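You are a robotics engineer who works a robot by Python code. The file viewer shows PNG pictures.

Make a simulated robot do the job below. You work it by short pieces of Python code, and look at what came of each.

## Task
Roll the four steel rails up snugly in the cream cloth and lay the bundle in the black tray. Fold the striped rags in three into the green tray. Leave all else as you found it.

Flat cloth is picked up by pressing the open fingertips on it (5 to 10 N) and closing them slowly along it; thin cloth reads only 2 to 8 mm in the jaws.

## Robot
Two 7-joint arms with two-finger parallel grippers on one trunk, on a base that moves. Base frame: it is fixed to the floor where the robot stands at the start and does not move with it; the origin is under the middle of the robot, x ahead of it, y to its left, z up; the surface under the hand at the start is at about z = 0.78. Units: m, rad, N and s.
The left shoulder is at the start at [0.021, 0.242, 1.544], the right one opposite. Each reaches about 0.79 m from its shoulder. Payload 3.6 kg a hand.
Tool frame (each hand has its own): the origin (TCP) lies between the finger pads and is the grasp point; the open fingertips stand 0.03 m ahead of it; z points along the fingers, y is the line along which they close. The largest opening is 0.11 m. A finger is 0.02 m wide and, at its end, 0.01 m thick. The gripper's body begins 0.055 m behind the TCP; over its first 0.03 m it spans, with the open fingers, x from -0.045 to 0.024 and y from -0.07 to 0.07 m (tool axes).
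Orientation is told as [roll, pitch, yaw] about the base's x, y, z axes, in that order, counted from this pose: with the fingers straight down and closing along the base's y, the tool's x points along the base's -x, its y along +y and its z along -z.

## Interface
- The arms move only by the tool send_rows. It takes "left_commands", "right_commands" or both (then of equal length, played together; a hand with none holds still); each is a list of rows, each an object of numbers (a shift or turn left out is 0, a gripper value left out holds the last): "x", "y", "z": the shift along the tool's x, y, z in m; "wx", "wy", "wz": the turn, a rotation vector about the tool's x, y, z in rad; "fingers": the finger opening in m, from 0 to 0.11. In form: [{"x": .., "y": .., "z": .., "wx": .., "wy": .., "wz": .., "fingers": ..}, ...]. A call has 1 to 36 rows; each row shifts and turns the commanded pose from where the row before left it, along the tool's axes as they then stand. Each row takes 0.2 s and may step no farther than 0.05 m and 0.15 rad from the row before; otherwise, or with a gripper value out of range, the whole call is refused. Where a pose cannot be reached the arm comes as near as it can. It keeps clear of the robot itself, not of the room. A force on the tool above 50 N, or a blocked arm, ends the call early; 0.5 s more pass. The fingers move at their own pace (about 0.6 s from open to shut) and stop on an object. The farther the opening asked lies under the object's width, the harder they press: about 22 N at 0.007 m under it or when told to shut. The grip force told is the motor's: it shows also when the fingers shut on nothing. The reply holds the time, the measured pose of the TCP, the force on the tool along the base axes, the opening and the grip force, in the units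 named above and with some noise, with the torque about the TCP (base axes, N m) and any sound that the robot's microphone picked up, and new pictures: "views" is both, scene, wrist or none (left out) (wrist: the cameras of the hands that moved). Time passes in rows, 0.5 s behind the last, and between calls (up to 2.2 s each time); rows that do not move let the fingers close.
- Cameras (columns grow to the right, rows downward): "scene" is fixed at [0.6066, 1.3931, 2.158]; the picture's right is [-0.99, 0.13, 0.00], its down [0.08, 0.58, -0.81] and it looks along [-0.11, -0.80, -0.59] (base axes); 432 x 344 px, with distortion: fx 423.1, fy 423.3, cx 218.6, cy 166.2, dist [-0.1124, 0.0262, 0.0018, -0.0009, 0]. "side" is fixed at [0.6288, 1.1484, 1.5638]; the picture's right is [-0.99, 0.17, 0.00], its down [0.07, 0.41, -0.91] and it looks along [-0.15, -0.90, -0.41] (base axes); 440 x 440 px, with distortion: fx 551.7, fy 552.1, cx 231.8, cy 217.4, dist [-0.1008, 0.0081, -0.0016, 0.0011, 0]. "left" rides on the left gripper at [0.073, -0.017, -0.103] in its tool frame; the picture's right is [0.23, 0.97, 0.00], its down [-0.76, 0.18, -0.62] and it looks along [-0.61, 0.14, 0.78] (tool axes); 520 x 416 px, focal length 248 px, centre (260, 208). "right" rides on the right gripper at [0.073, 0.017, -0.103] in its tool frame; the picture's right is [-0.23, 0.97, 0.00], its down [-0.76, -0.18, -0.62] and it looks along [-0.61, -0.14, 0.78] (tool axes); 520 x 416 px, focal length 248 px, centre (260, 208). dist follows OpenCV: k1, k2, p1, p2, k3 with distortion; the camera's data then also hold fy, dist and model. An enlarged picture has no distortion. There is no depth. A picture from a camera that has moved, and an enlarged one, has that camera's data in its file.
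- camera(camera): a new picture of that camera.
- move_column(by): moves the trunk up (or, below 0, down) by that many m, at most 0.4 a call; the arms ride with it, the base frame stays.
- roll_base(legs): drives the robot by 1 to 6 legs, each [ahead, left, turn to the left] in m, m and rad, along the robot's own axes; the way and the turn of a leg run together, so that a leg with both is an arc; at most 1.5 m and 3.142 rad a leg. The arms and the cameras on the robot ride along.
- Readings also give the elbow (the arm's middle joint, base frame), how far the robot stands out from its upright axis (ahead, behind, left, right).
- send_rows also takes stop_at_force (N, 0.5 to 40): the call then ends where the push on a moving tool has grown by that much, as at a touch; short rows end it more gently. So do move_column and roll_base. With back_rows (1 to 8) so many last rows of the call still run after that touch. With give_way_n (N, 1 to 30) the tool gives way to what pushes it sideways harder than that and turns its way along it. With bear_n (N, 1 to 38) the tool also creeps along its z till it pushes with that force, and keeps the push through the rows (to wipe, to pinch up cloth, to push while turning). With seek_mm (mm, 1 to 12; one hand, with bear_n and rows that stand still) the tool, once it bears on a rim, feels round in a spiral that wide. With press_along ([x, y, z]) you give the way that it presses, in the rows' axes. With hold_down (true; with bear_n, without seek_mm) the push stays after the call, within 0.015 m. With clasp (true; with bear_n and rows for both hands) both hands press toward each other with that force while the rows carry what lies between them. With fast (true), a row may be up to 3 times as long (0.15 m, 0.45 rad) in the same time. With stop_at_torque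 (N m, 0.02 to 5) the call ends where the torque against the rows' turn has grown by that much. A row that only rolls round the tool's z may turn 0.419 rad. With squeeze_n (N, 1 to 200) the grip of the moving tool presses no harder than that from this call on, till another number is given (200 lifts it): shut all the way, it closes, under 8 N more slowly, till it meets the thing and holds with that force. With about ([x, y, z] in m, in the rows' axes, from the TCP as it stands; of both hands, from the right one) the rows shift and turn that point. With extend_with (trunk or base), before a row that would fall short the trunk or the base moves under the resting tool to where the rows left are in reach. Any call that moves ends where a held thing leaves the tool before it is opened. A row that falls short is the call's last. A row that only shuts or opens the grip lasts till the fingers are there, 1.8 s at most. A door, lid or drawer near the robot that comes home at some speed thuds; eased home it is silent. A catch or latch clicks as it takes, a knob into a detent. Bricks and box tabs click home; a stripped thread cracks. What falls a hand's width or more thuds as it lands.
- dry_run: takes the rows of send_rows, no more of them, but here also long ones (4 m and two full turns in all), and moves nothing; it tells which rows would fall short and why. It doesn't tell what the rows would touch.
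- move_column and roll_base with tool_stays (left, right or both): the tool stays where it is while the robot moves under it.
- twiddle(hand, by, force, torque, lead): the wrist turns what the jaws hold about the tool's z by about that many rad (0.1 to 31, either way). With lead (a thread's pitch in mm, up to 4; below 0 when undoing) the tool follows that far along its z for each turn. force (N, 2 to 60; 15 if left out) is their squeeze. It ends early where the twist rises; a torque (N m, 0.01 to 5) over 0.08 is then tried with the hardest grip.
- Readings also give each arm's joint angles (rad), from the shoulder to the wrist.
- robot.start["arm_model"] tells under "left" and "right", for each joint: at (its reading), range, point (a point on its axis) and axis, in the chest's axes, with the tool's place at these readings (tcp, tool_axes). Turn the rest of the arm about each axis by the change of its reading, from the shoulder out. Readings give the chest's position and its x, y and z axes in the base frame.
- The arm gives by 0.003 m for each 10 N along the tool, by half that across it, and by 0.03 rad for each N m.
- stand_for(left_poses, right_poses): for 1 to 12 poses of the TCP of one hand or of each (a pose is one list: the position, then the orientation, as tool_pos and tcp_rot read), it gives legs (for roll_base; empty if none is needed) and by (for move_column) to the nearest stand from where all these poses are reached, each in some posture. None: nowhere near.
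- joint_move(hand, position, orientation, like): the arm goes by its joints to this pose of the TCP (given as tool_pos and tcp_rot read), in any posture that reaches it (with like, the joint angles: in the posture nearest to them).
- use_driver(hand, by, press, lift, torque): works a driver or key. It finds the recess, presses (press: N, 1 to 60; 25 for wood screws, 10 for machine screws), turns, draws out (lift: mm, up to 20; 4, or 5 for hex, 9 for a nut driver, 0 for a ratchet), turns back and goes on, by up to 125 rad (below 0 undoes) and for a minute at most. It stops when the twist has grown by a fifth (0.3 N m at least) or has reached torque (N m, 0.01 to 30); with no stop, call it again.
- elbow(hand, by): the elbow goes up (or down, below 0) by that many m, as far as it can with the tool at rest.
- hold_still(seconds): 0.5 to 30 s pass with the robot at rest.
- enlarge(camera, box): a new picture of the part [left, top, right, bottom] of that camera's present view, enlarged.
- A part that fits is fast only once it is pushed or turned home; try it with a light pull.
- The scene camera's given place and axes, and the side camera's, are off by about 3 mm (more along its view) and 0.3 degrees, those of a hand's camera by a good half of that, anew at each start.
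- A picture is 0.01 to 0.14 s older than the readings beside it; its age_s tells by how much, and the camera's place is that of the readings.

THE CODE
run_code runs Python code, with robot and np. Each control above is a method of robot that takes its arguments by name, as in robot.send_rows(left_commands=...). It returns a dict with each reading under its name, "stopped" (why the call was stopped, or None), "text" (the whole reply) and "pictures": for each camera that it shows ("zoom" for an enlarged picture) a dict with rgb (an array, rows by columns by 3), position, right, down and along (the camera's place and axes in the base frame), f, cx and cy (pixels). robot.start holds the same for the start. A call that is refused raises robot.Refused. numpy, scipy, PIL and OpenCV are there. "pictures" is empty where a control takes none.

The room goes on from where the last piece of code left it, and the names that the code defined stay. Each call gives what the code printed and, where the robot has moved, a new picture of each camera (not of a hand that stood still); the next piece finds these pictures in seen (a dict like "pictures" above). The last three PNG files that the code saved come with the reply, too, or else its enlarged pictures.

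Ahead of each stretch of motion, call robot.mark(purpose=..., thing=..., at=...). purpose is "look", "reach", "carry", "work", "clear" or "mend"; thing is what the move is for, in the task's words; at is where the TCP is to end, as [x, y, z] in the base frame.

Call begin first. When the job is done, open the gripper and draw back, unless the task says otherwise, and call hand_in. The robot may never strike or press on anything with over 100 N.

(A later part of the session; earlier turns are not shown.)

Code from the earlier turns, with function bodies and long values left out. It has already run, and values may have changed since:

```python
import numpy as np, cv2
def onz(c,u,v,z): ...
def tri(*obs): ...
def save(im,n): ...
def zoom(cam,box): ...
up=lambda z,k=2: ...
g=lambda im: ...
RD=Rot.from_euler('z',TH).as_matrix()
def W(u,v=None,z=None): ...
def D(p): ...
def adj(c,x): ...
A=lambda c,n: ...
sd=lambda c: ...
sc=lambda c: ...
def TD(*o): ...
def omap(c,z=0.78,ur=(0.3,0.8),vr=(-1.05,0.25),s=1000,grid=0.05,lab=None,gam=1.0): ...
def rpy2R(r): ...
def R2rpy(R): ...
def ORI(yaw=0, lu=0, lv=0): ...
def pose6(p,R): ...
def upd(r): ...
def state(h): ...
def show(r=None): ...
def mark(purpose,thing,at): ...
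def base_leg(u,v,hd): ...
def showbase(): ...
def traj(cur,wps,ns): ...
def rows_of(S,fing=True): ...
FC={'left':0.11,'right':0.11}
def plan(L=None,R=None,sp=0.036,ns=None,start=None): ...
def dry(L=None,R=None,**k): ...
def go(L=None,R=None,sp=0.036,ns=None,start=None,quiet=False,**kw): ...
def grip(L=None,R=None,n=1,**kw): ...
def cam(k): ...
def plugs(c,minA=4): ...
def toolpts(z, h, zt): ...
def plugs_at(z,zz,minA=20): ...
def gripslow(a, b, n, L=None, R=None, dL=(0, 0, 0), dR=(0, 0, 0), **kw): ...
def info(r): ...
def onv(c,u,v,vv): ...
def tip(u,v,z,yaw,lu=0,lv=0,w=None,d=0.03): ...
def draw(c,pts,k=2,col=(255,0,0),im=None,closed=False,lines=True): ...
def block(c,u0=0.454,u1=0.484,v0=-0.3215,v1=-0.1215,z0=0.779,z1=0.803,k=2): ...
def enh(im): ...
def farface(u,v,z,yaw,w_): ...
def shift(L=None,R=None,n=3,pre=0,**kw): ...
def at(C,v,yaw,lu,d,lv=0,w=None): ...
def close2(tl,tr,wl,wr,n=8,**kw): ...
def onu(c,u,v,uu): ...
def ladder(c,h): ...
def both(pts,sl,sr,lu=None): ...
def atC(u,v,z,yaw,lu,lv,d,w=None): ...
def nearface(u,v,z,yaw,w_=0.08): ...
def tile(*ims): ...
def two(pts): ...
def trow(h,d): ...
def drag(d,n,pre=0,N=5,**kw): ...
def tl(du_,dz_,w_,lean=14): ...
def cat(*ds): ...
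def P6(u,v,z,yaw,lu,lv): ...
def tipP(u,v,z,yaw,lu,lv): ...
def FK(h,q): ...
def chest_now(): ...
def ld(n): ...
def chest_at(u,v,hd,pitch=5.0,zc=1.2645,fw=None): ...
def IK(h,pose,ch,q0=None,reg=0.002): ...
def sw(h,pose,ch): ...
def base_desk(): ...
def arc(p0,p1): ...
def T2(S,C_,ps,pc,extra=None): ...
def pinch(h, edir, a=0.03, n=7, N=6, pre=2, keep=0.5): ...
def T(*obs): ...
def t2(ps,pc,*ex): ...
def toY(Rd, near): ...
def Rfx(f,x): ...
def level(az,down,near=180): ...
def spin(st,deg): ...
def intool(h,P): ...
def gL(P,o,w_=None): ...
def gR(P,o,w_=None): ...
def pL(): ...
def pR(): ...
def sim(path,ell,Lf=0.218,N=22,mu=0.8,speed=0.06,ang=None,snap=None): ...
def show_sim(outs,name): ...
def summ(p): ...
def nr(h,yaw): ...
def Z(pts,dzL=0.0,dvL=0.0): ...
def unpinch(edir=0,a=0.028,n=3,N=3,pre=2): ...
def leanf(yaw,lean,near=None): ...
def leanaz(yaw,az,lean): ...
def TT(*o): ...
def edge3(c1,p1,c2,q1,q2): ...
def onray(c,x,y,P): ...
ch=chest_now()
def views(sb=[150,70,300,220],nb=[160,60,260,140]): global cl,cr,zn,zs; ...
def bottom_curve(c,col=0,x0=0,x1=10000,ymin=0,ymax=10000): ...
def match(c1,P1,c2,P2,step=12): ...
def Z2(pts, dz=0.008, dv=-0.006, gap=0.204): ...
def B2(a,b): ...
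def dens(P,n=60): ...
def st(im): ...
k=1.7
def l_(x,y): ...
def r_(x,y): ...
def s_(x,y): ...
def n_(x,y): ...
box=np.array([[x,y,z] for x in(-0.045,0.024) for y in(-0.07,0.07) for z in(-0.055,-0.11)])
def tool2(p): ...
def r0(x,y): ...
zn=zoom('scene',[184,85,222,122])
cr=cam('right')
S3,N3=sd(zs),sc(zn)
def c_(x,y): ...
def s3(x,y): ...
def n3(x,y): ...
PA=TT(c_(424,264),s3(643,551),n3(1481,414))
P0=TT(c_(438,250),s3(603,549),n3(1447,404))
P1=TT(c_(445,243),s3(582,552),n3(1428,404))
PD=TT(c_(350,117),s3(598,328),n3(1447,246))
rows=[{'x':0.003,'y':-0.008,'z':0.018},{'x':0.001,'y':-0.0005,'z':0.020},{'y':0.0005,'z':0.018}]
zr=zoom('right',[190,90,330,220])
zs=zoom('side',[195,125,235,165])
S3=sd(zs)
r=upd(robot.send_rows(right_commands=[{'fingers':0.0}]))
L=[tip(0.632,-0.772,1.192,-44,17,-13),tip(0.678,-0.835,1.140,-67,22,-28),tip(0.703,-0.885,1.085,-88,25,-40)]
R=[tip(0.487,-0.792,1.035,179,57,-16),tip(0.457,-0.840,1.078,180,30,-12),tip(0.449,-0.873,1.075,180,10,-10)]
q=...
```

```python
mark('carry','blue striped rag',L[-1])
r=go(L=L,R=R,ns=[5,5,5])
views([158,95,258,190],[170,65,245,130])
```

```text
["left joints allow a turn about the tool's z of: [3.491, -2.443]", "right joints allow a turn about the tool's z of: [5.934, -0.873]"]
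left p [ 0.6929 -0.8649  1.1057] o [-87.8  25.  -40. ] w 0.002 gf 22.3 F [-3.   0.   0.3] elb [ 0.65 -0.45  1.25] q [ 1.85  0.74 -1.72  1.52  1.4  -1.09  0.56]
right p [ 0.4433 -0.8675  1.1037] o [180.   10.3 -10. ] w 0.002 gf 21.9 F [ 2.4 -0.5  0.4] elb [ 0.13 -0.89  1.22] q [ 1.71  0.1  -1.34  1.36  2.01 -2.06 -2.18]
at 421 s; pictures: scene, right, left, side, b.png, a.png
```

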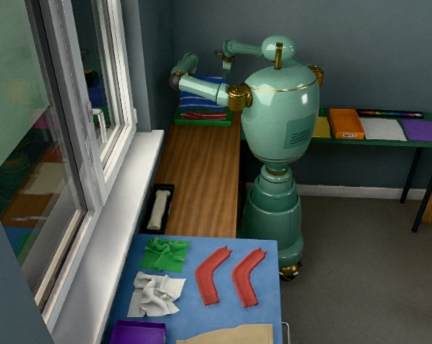

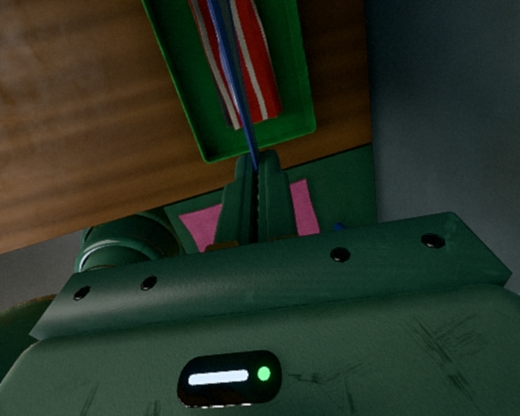

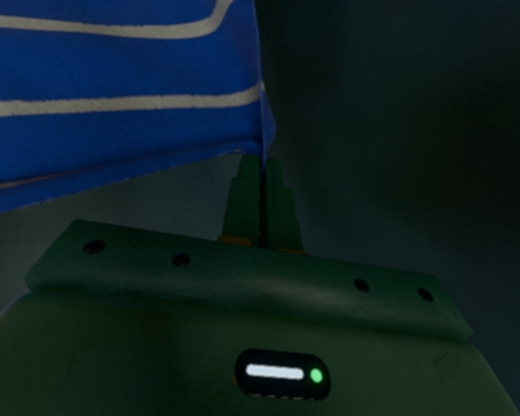

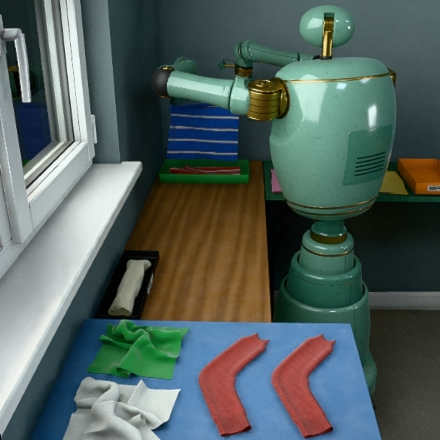

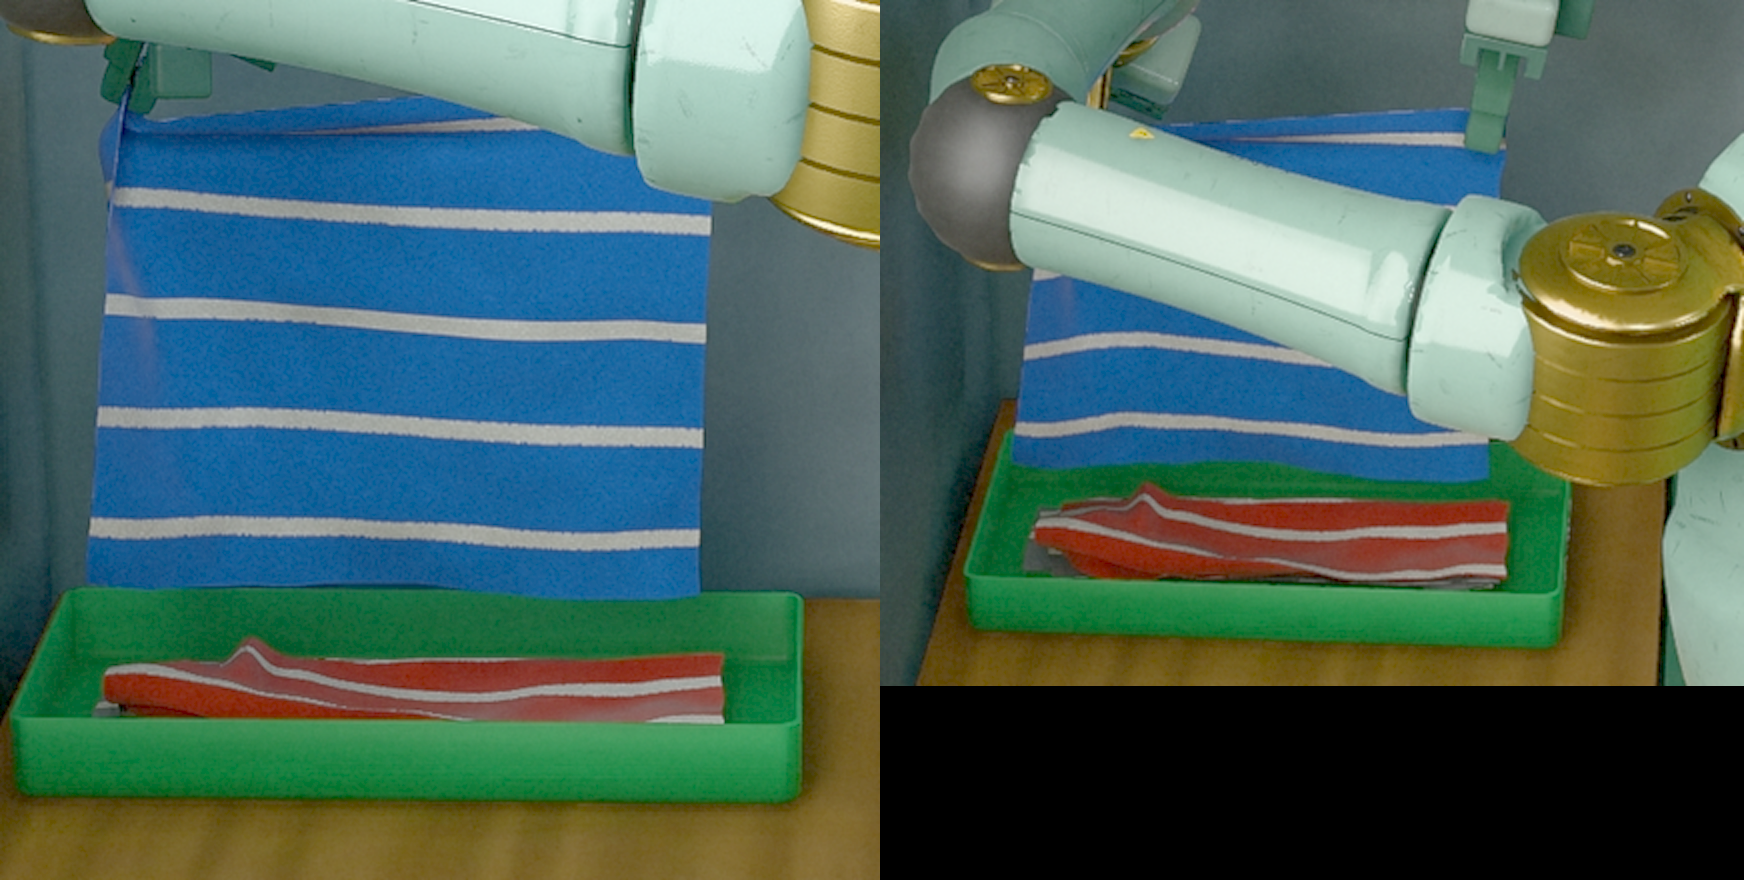

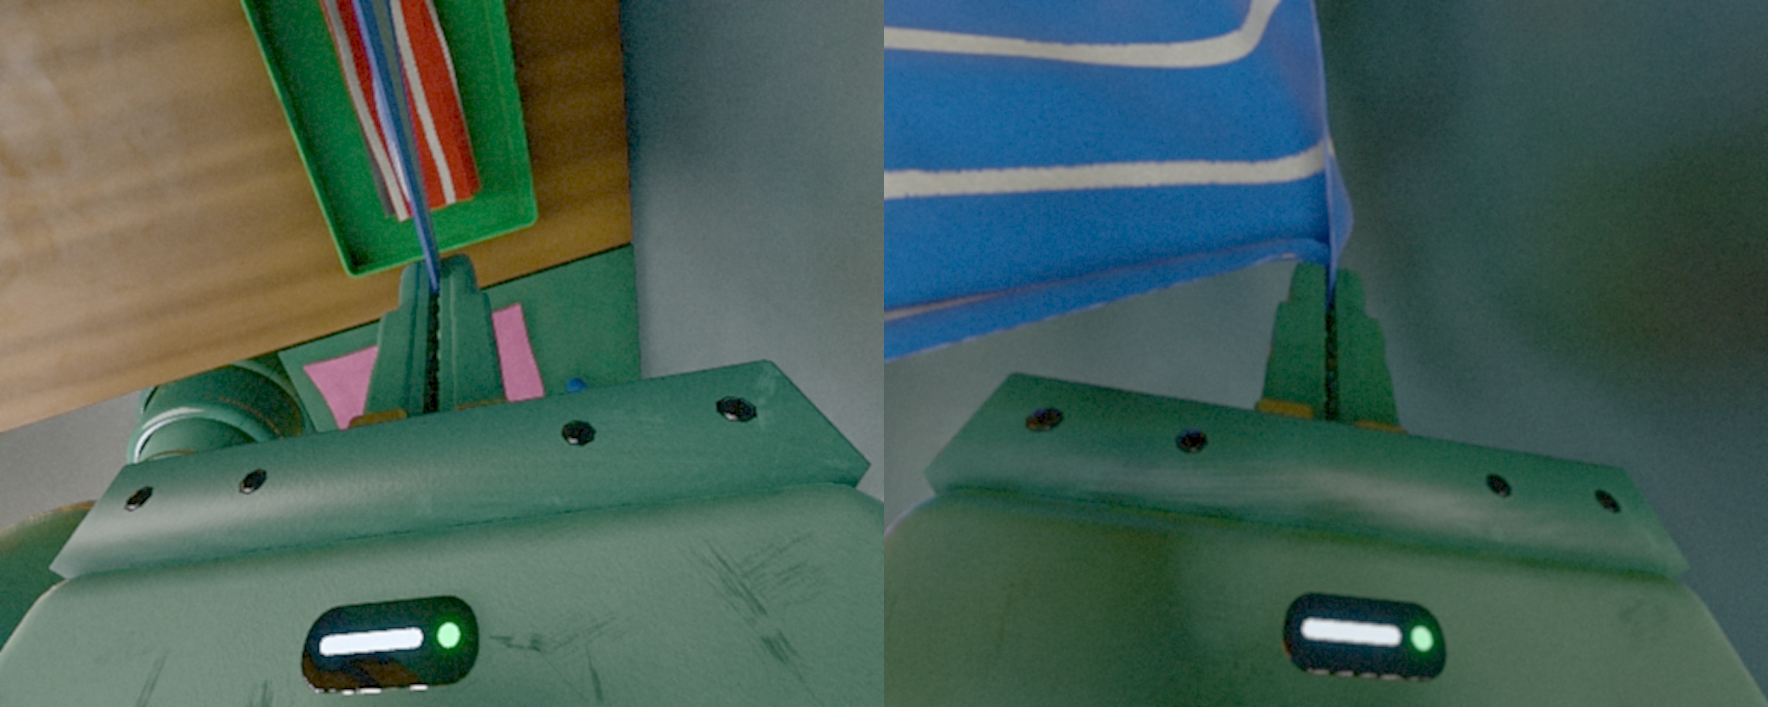

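```python
S_,N_=sd(zs),sc(zn)
b1=bottom_curve(S_,1,44,352,270,312); b2=bottom_curve(N_,1,68,306,215,250)
print(np.round(match(S_,b1,N_,b2,25),3))
print(TT((S_,700/2,597/2),(N_,(1489-880)/2,479/2)),TT((S_,88/2,583/2),(N_,(1013-880)/2,464/2)))
for nm,b,c in [('red far right',(723,654),(1507,502)),('stripe1 right',(723,683),(1507,527)),('stripe2 right',(723,718),(1507,572)),('tent',(252,637),(1148,482)),('near fold wall end',(107,670),(1037,522))]:
    print(nm,TT((S_,b[0]/2,b[1]/2),(N_,(c[0]-880)/2,c[1]/2)))
oL=leanaz(-48,-48,38); print(oL, np.round(D(ORI(*oL)[:,0]),2))
q=None
for P in [(0.70,-0.885,1.06),(0.70,-0.96,0.97),(0.70,-0.865,0.89),(0.70,-0.93,0.825)]:
    w=tip(*P,*oL); q,e,PP=IK('left',w,ch,q); Rg=RD.T@ORI(*w[3:6]); print(round(e,4),np.round(q,2),'body max u',round((np.array(w[:3])+box@Rg.T)[:,0].max(),3),'min z',round((np.array(w[:3])+box@Rg.T)[:,2].min(),3),'cam',np.round(np.array(w[:3])+Rg@[0.073,-0.017,-0.103],3))
```

```text
[[ 0.722 -0.849  0.868  0.278]
 [ 0.7   -0.855  0.864  0.312]
 [ 0.678 -0.864  0.861  0.307]
 [ 0.657 -0.88   0.856  0.228]
 [ 0.633 -0.878  0.857  0.236]
 [ 0.611 -0.889  0.854  0.113]
 [ 0.589 -0.897  0.851  0.005]
 [ 0.564 -0.882  0.856  0.132]
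 [ 0.54  -0.876  0.856  0.2  ]
 [ 0.517 -0.874  0.854  0.224]
 [ 0.494 -0.876  0.853  0.177]
 [ 0.47  -0.873  0.854  0.198]
 [ 0.448 -0.88   0.854  0.005]]
(array([ 0.4428, -0.8779,  0.8535]), array([0.6, 0.6])) (array([ 0.7261, -0.8499,  0.8676]), array([3.7, 3.7]))
red far right (array([ 0.4339, -0.935 ,  0.8062]), array([1.2, 1.2]))
stripe1 right (array([ 0.4332, -0.9207,  0.7965]), array([0.9, 0.9]))
stripe2 right (array([ 0.4307, -0.8559,  0.802 ]), array([0.2, 0.2]))
tent (array([ 0.6583, -0.9272,  0.8156]), array([0.8, 0.8]))
near fold wall end (array([ 0.7186, -0.8626,  0.821 ]), array([0.8, 0.8]))
(-41.191590723862305, 27.599764157253272, -27.22755644726069) [-0.53  0.59 -0.62]
0.0 [ 1.86  0.59 -1.78  1.39  1.52 -1.32  1.45] body max u 0.741 min z 1.112 cam [ 0.594 -0.793  1.12 ]
0.0 [ 1.66  0.28 -1.78  0.88  1.44 -1.08  1.25] body max u 0.741 min z 1.022 cam [ 0.594 -0.868  1.03 ]
0.0 [ 1.55  0.59 -1.84  1.36  1.12 -1.05  1.57] body max u 0.741 min z 0.942 cam [ 0.594 -0.773  0.95 ]
0.0001 [ 1.4   0.26 -1.81  0.77  1.17 -0.82  1.3 ] body max u 0.741 min z 0.877 cam [ 0.594 -0.838  0.885]
at 421 s; pictures: none, as the robot has not moved
```

```python
L=[tip(0.697,-0.876,1.066,*leanaz(-68,-60,42)),tip(0.696,-0.866,1.046,*oL)]
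R=[tip(0.446,-0.865,1.057,180,10,-10),tip(0.445,-0.855,1.038,180,10,-10)]
print(np.round(L[0][:6],3)); dry(L=L,R=R)
mark('work','blue striped rag',L[-1])
r=go(L=L,R=R)
views([158,100,258,190],[170,65,245,130])
```

```text
[  0.687  -0.859   1.088 -60.156  24.237 -35.414]
8 rows: every row is in reach
["left joints allow a turn about the tool's z of: [4.538, -1.396]", "right joints allow a turn about the tool's z of: [5.934, -1.047]"]
left p [ 0.6846 -0.8525  1.0704] o [-41.2  27.9 -27.3] w 0.002 gf 21.8 F [-0.3 -0.1  0.5] elb [ 0.64 -0.48  1.24] q [ 1.82  0.66 -1.74  1.5   1.46 -1.35  1.51]
right p [ 0.4397 -0.8501  1.067 ] o [179.8   9.8 -10.1] w 0.002 gf 22.2 F [-0.3 -0.8  0.4] elb [ 0.13 -0.89  1.2 ] q [ 1.65  0.1  -1.38  1.44  1.95 -2.02 -2.13]
at 425 s; pictures: scene, right, left, side, b.png, a.png
```

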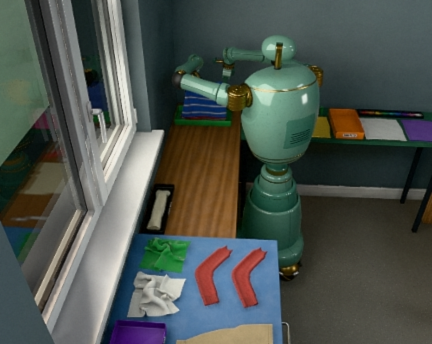

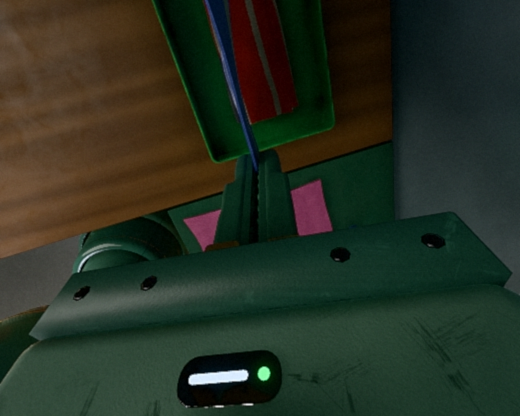

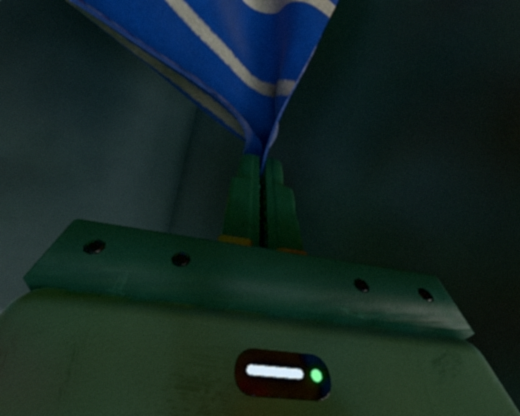

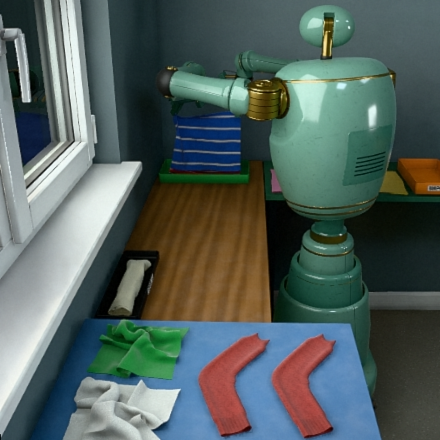

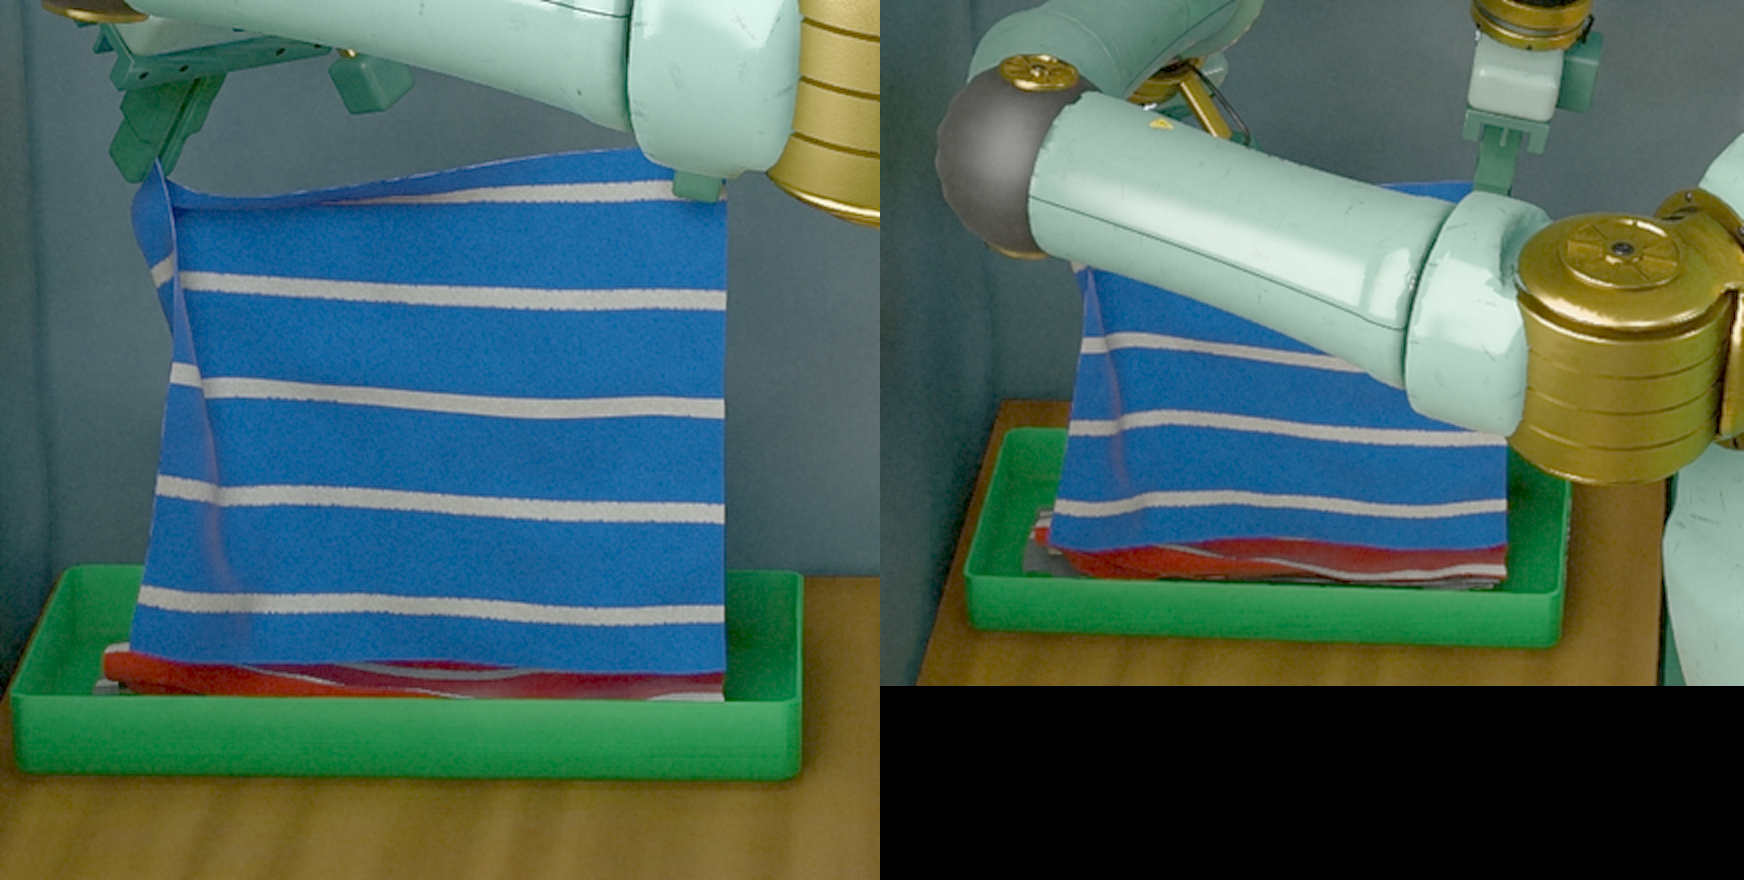

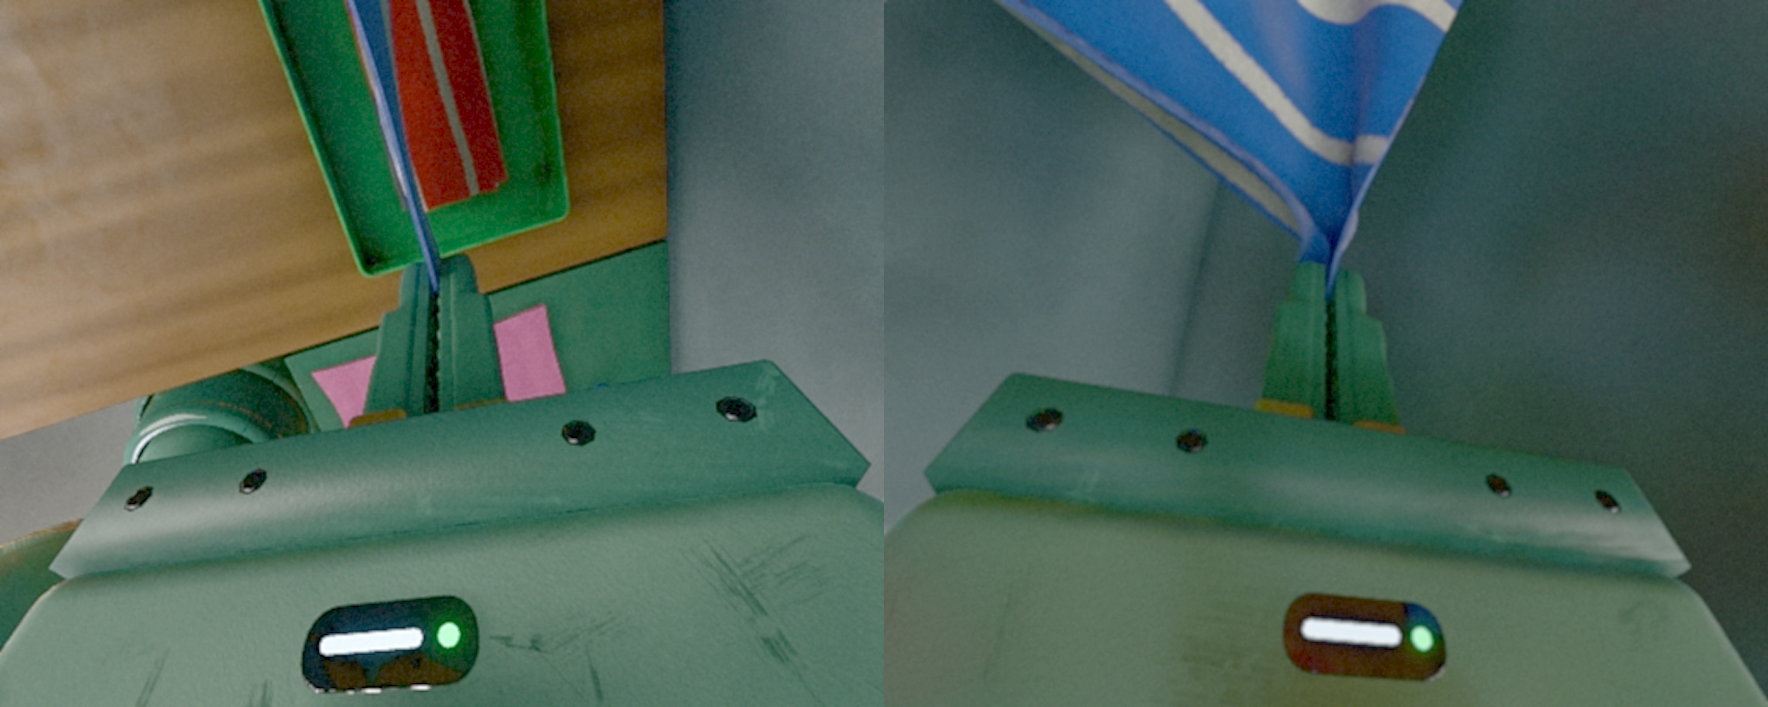

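```python
oB=(-84,25,-39)
L=[tip(0.697,-0.868,1.034,-62,26,-33),tip(0.697,-0.907,1.014,*oB),tip(0.697,-0.957,0.964,*oB)]
R=[tip(0.446,-0.858,1.025,180,10,-10),tip(0.446,-0.897,1.006,180,10,-10),tip(0.446,-0.949,0.956,180,10,-10)]
dry(L=L,R=R,ns=[4,5,6])
mark('work','blue striped rag',L[-1])
r=go(L=L,R=R,ns=[4,5,6])
views([158,110,258,190],[170,70,245,130])
```

```text
15 rows: every row is in reach
["left joints allow a turn about the tool's z of: [3.665, -2.618]", "right joints allow a turn about the tool's z of: [5.585, -0.349]"]
left p [ 0.6877 -0.9383  0.9849] o [-83.7  24.9 -39. ] w 0.002 gf 22.6 F [-0.6 -0.   0.2] elb [ 0.61 -0.54  1.18] q [ 1.61  0.45 -1.74  1.1   1.24 -0.84  0.55]
right p [ 0.4413 -0.9443  0.9847] o [180.3  10.4  -9.7] w 0.002 gf 21.8 F [-0.  -0.8  0.3] elb [ 0.12 -0.89  1.15] q [ 1.46  0.13 -1.32  1.16  1.66 -1.81 -2.56]
at 429 s; pictures: scene, right, left, side, b.png, a.png
```

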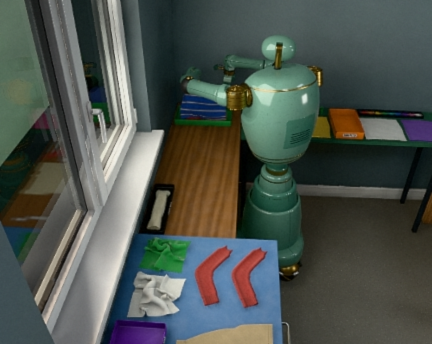

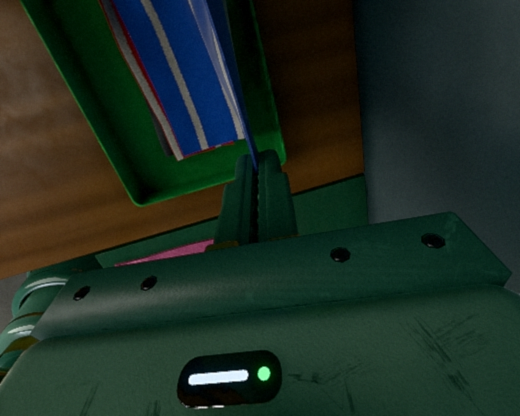

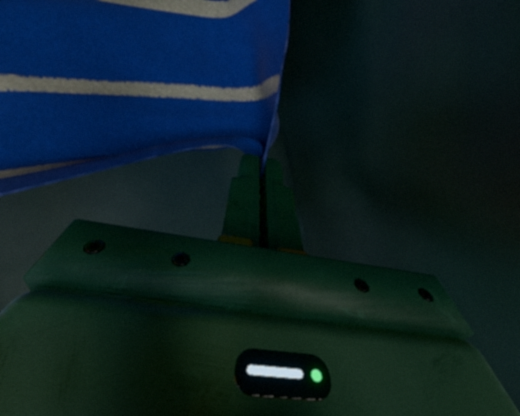

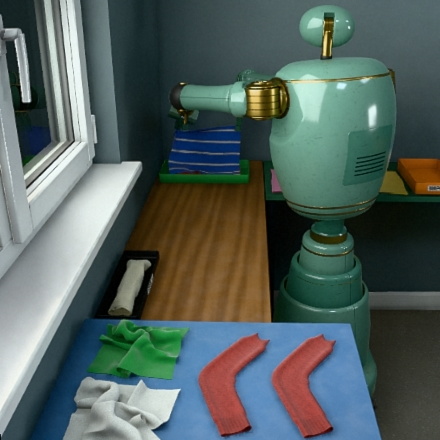

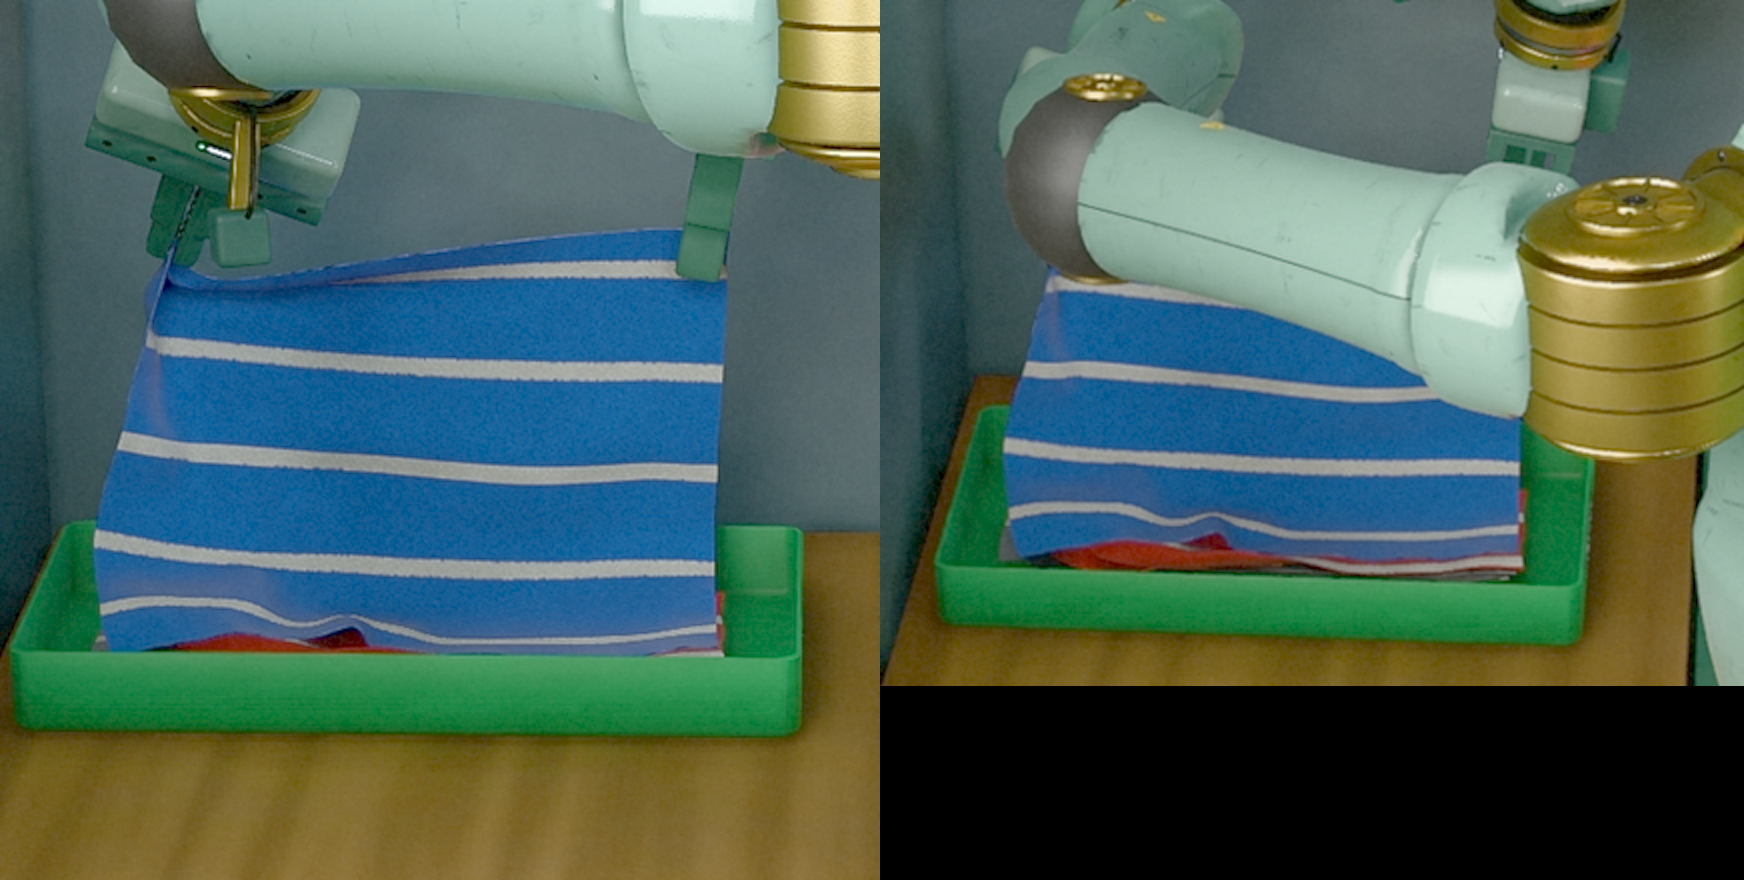

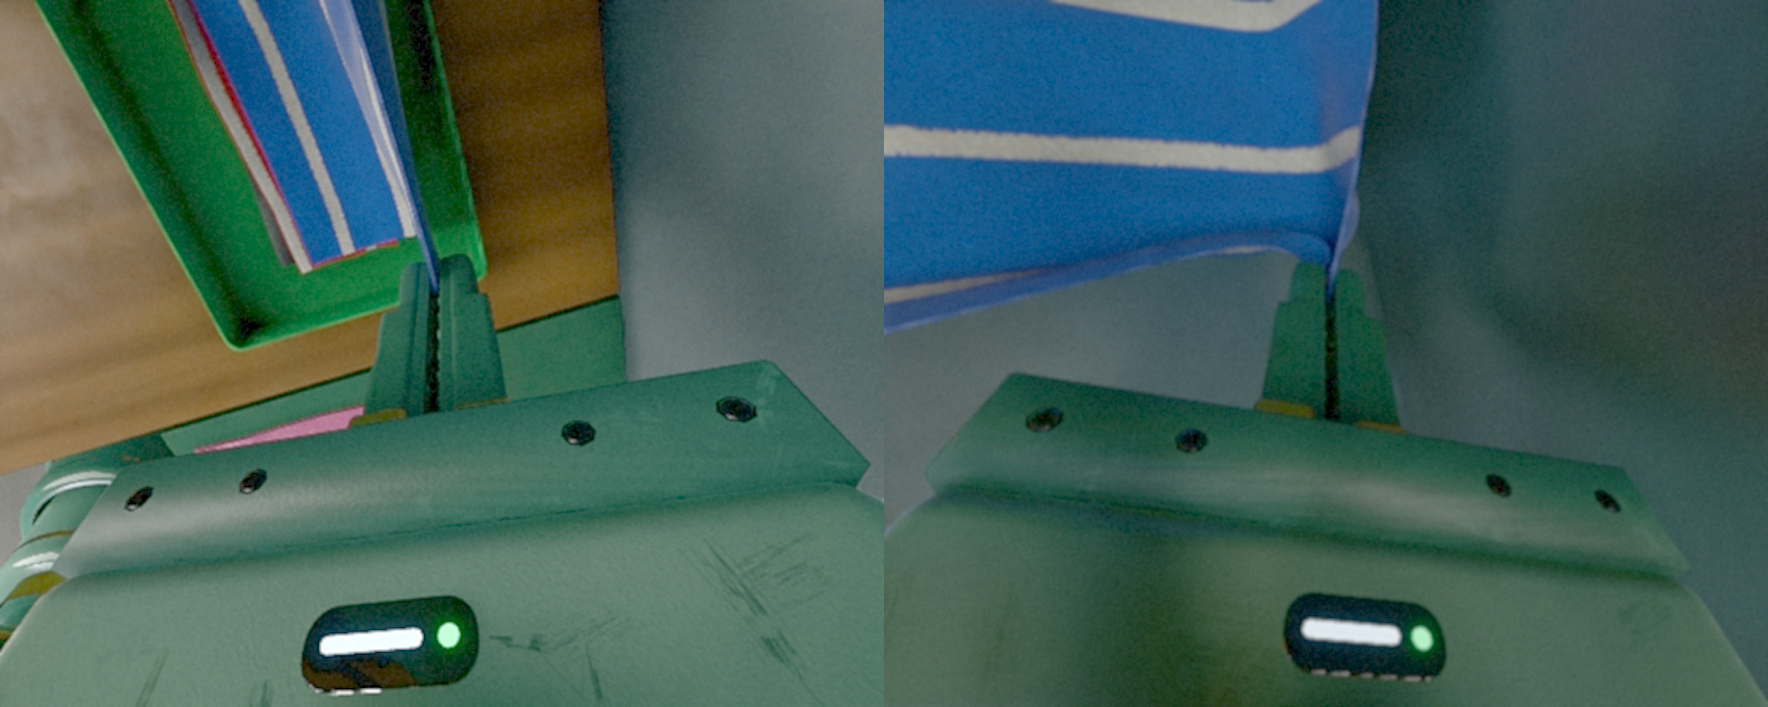

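```python
L=[tip(0.697,-0.957,0.949,*oB),tip(0.697,-0.911,0.923,-84,25,-42),tip(0.697,-0.865,0.890,-84,25,-44)]
R=[tip(0.446,-0.950,0.947,180,10,-10),tip(0.446,-0.903,0.921,180,10,-10),tip(0.446,-0.857,0.887,180,10,-9)]
dry(L=L,R=R,ns=[2,5,6])
mark('work','blue striped rag',L[-1])
r=go(L=L,R=R,ns=[2,5,6])
views([158,120,258,190],[170,78,245,130])
print(D(onz(cr,590/1.7,225/1.7,0.815)))
```

```text
13 rows: every row is in reach
["left joints allow a turn about the tool's z of: [4.712, -3.665]", "right joints allow a turn about the tool's z of: [5.236, -0.698]"]
left p [ 0.6885 -0.8427  0.9102] o [-84.2  25.  -44. ] w 0.002 gf 22.3 F [-1.1 -0.1  0.1] elb [ 0.65 -0.44  1.14] q [ 1.42  0.76 -1.73  1.48  0.74 -0.71  0.84]
right p [ 0.4409 -0.852   0.9158] o [180.    9.7  -9.4] w 0.002 gf 22.3 F [ 0.3 -0.8  0.4] elb [ 0.12 -0.87  1.11] q [ 1.33  0.09 -1.43  1.36  1.54 -1.78 -2.31]
[ 0.4307 -0.9419  0.815 ]
at 432 s; pictures: scene, right, left, side, b.png, a.png
```

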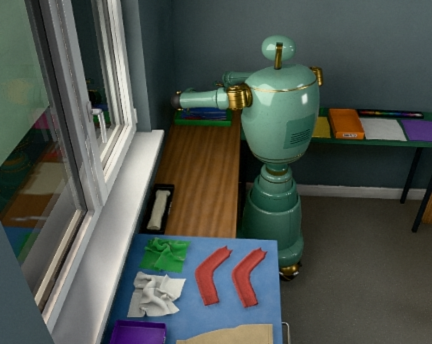

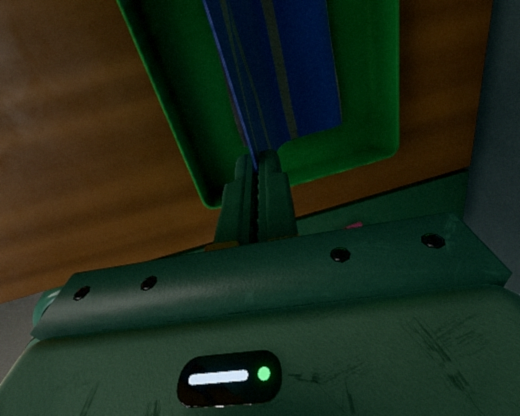

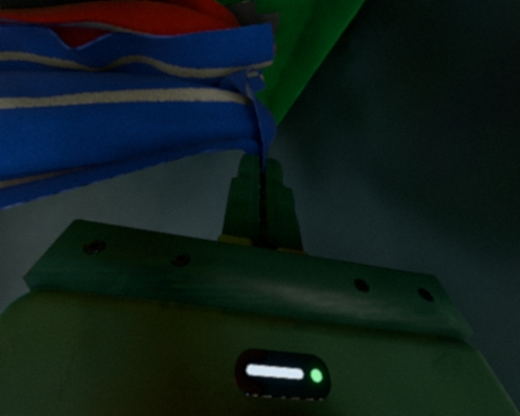

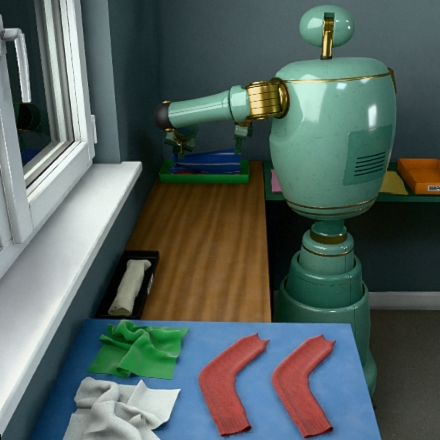

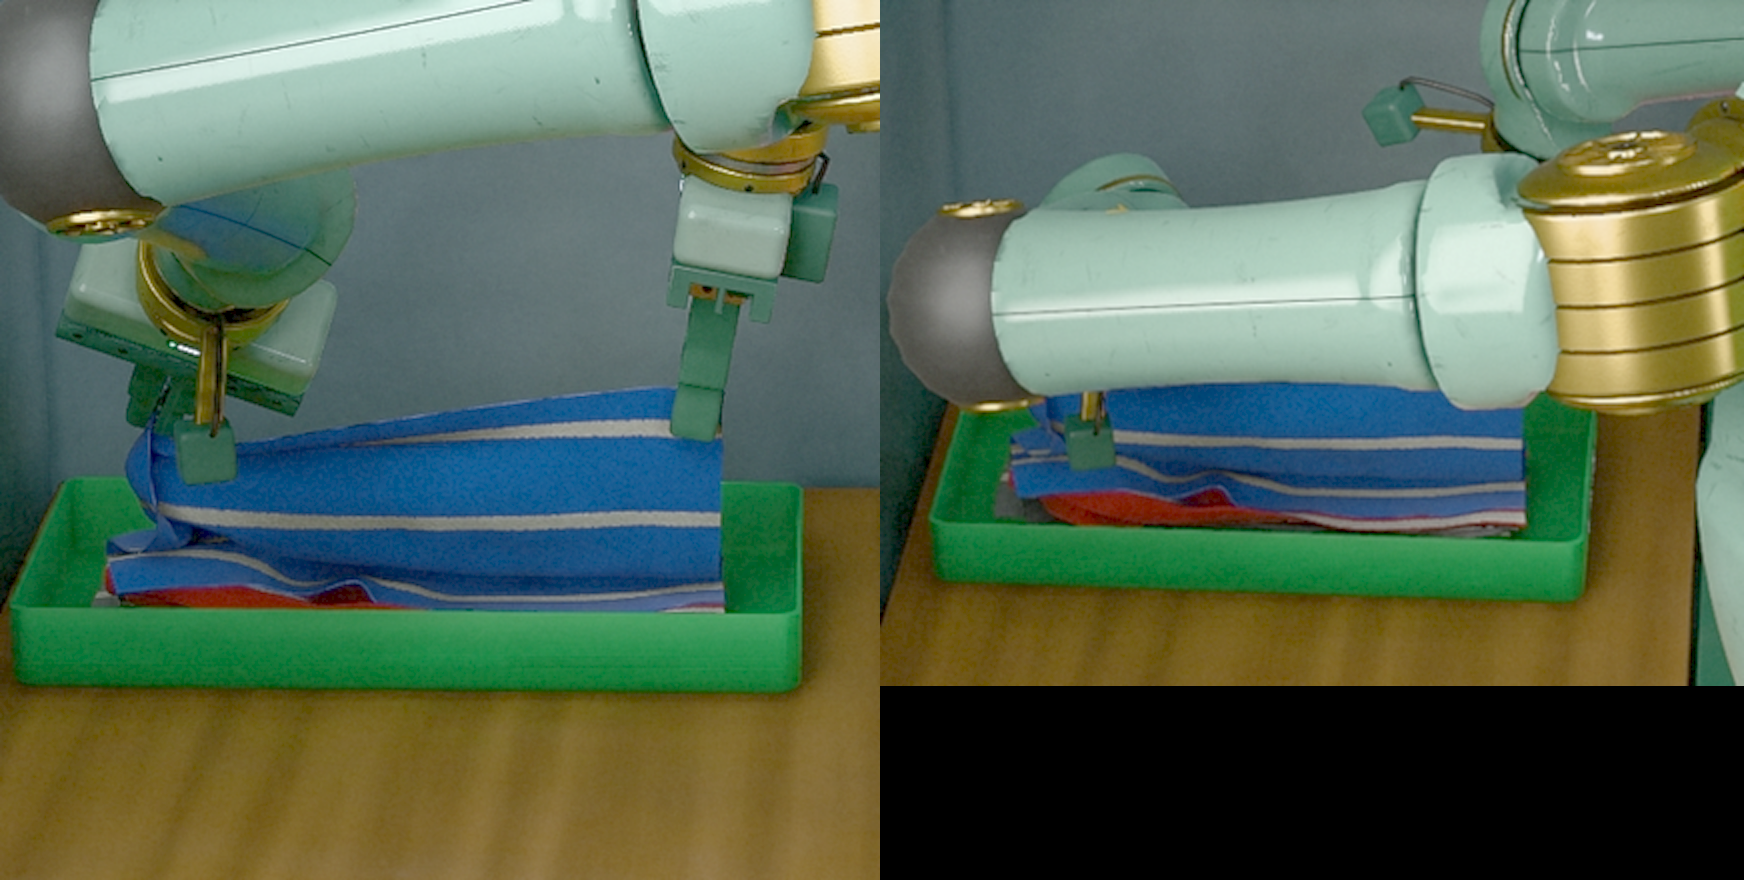

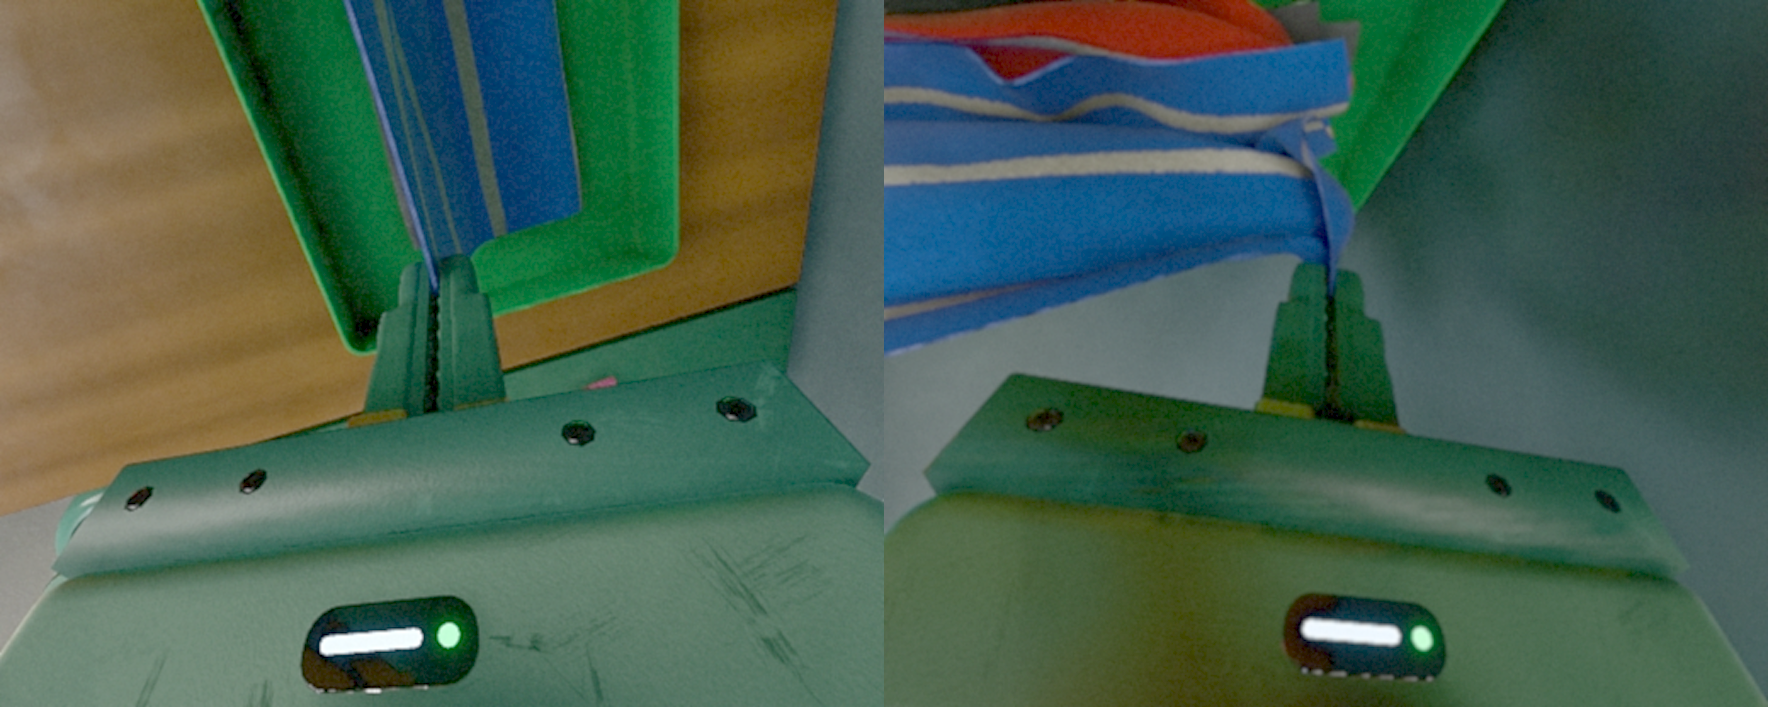

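```python
print(D(onz(cr,580/1.7,207/1.7,0.815)),D(onz(cr,500/1.7,235/1.7,0.813)),D(onz(cr,555/1.7,5/1.7,0.817)),D(onz(cr,456/1.7,5/1.7,0.817)))
zs=zoom('side',[164,148,196,178]); zl=zoom('left',[185,5,325,185])
save(tile(g(up(zs,2)),st(up(zl,2))),'b.png')
```

```text
[ 0.4411 -0.9376  0.815 ] [ 0.4383 -0.8952  0.813 ] [ 0.5248 -0.9347  0.817 ] [ 0.5343 -0.8944  0.817 ]
at 432 s; pictures: b.png
```

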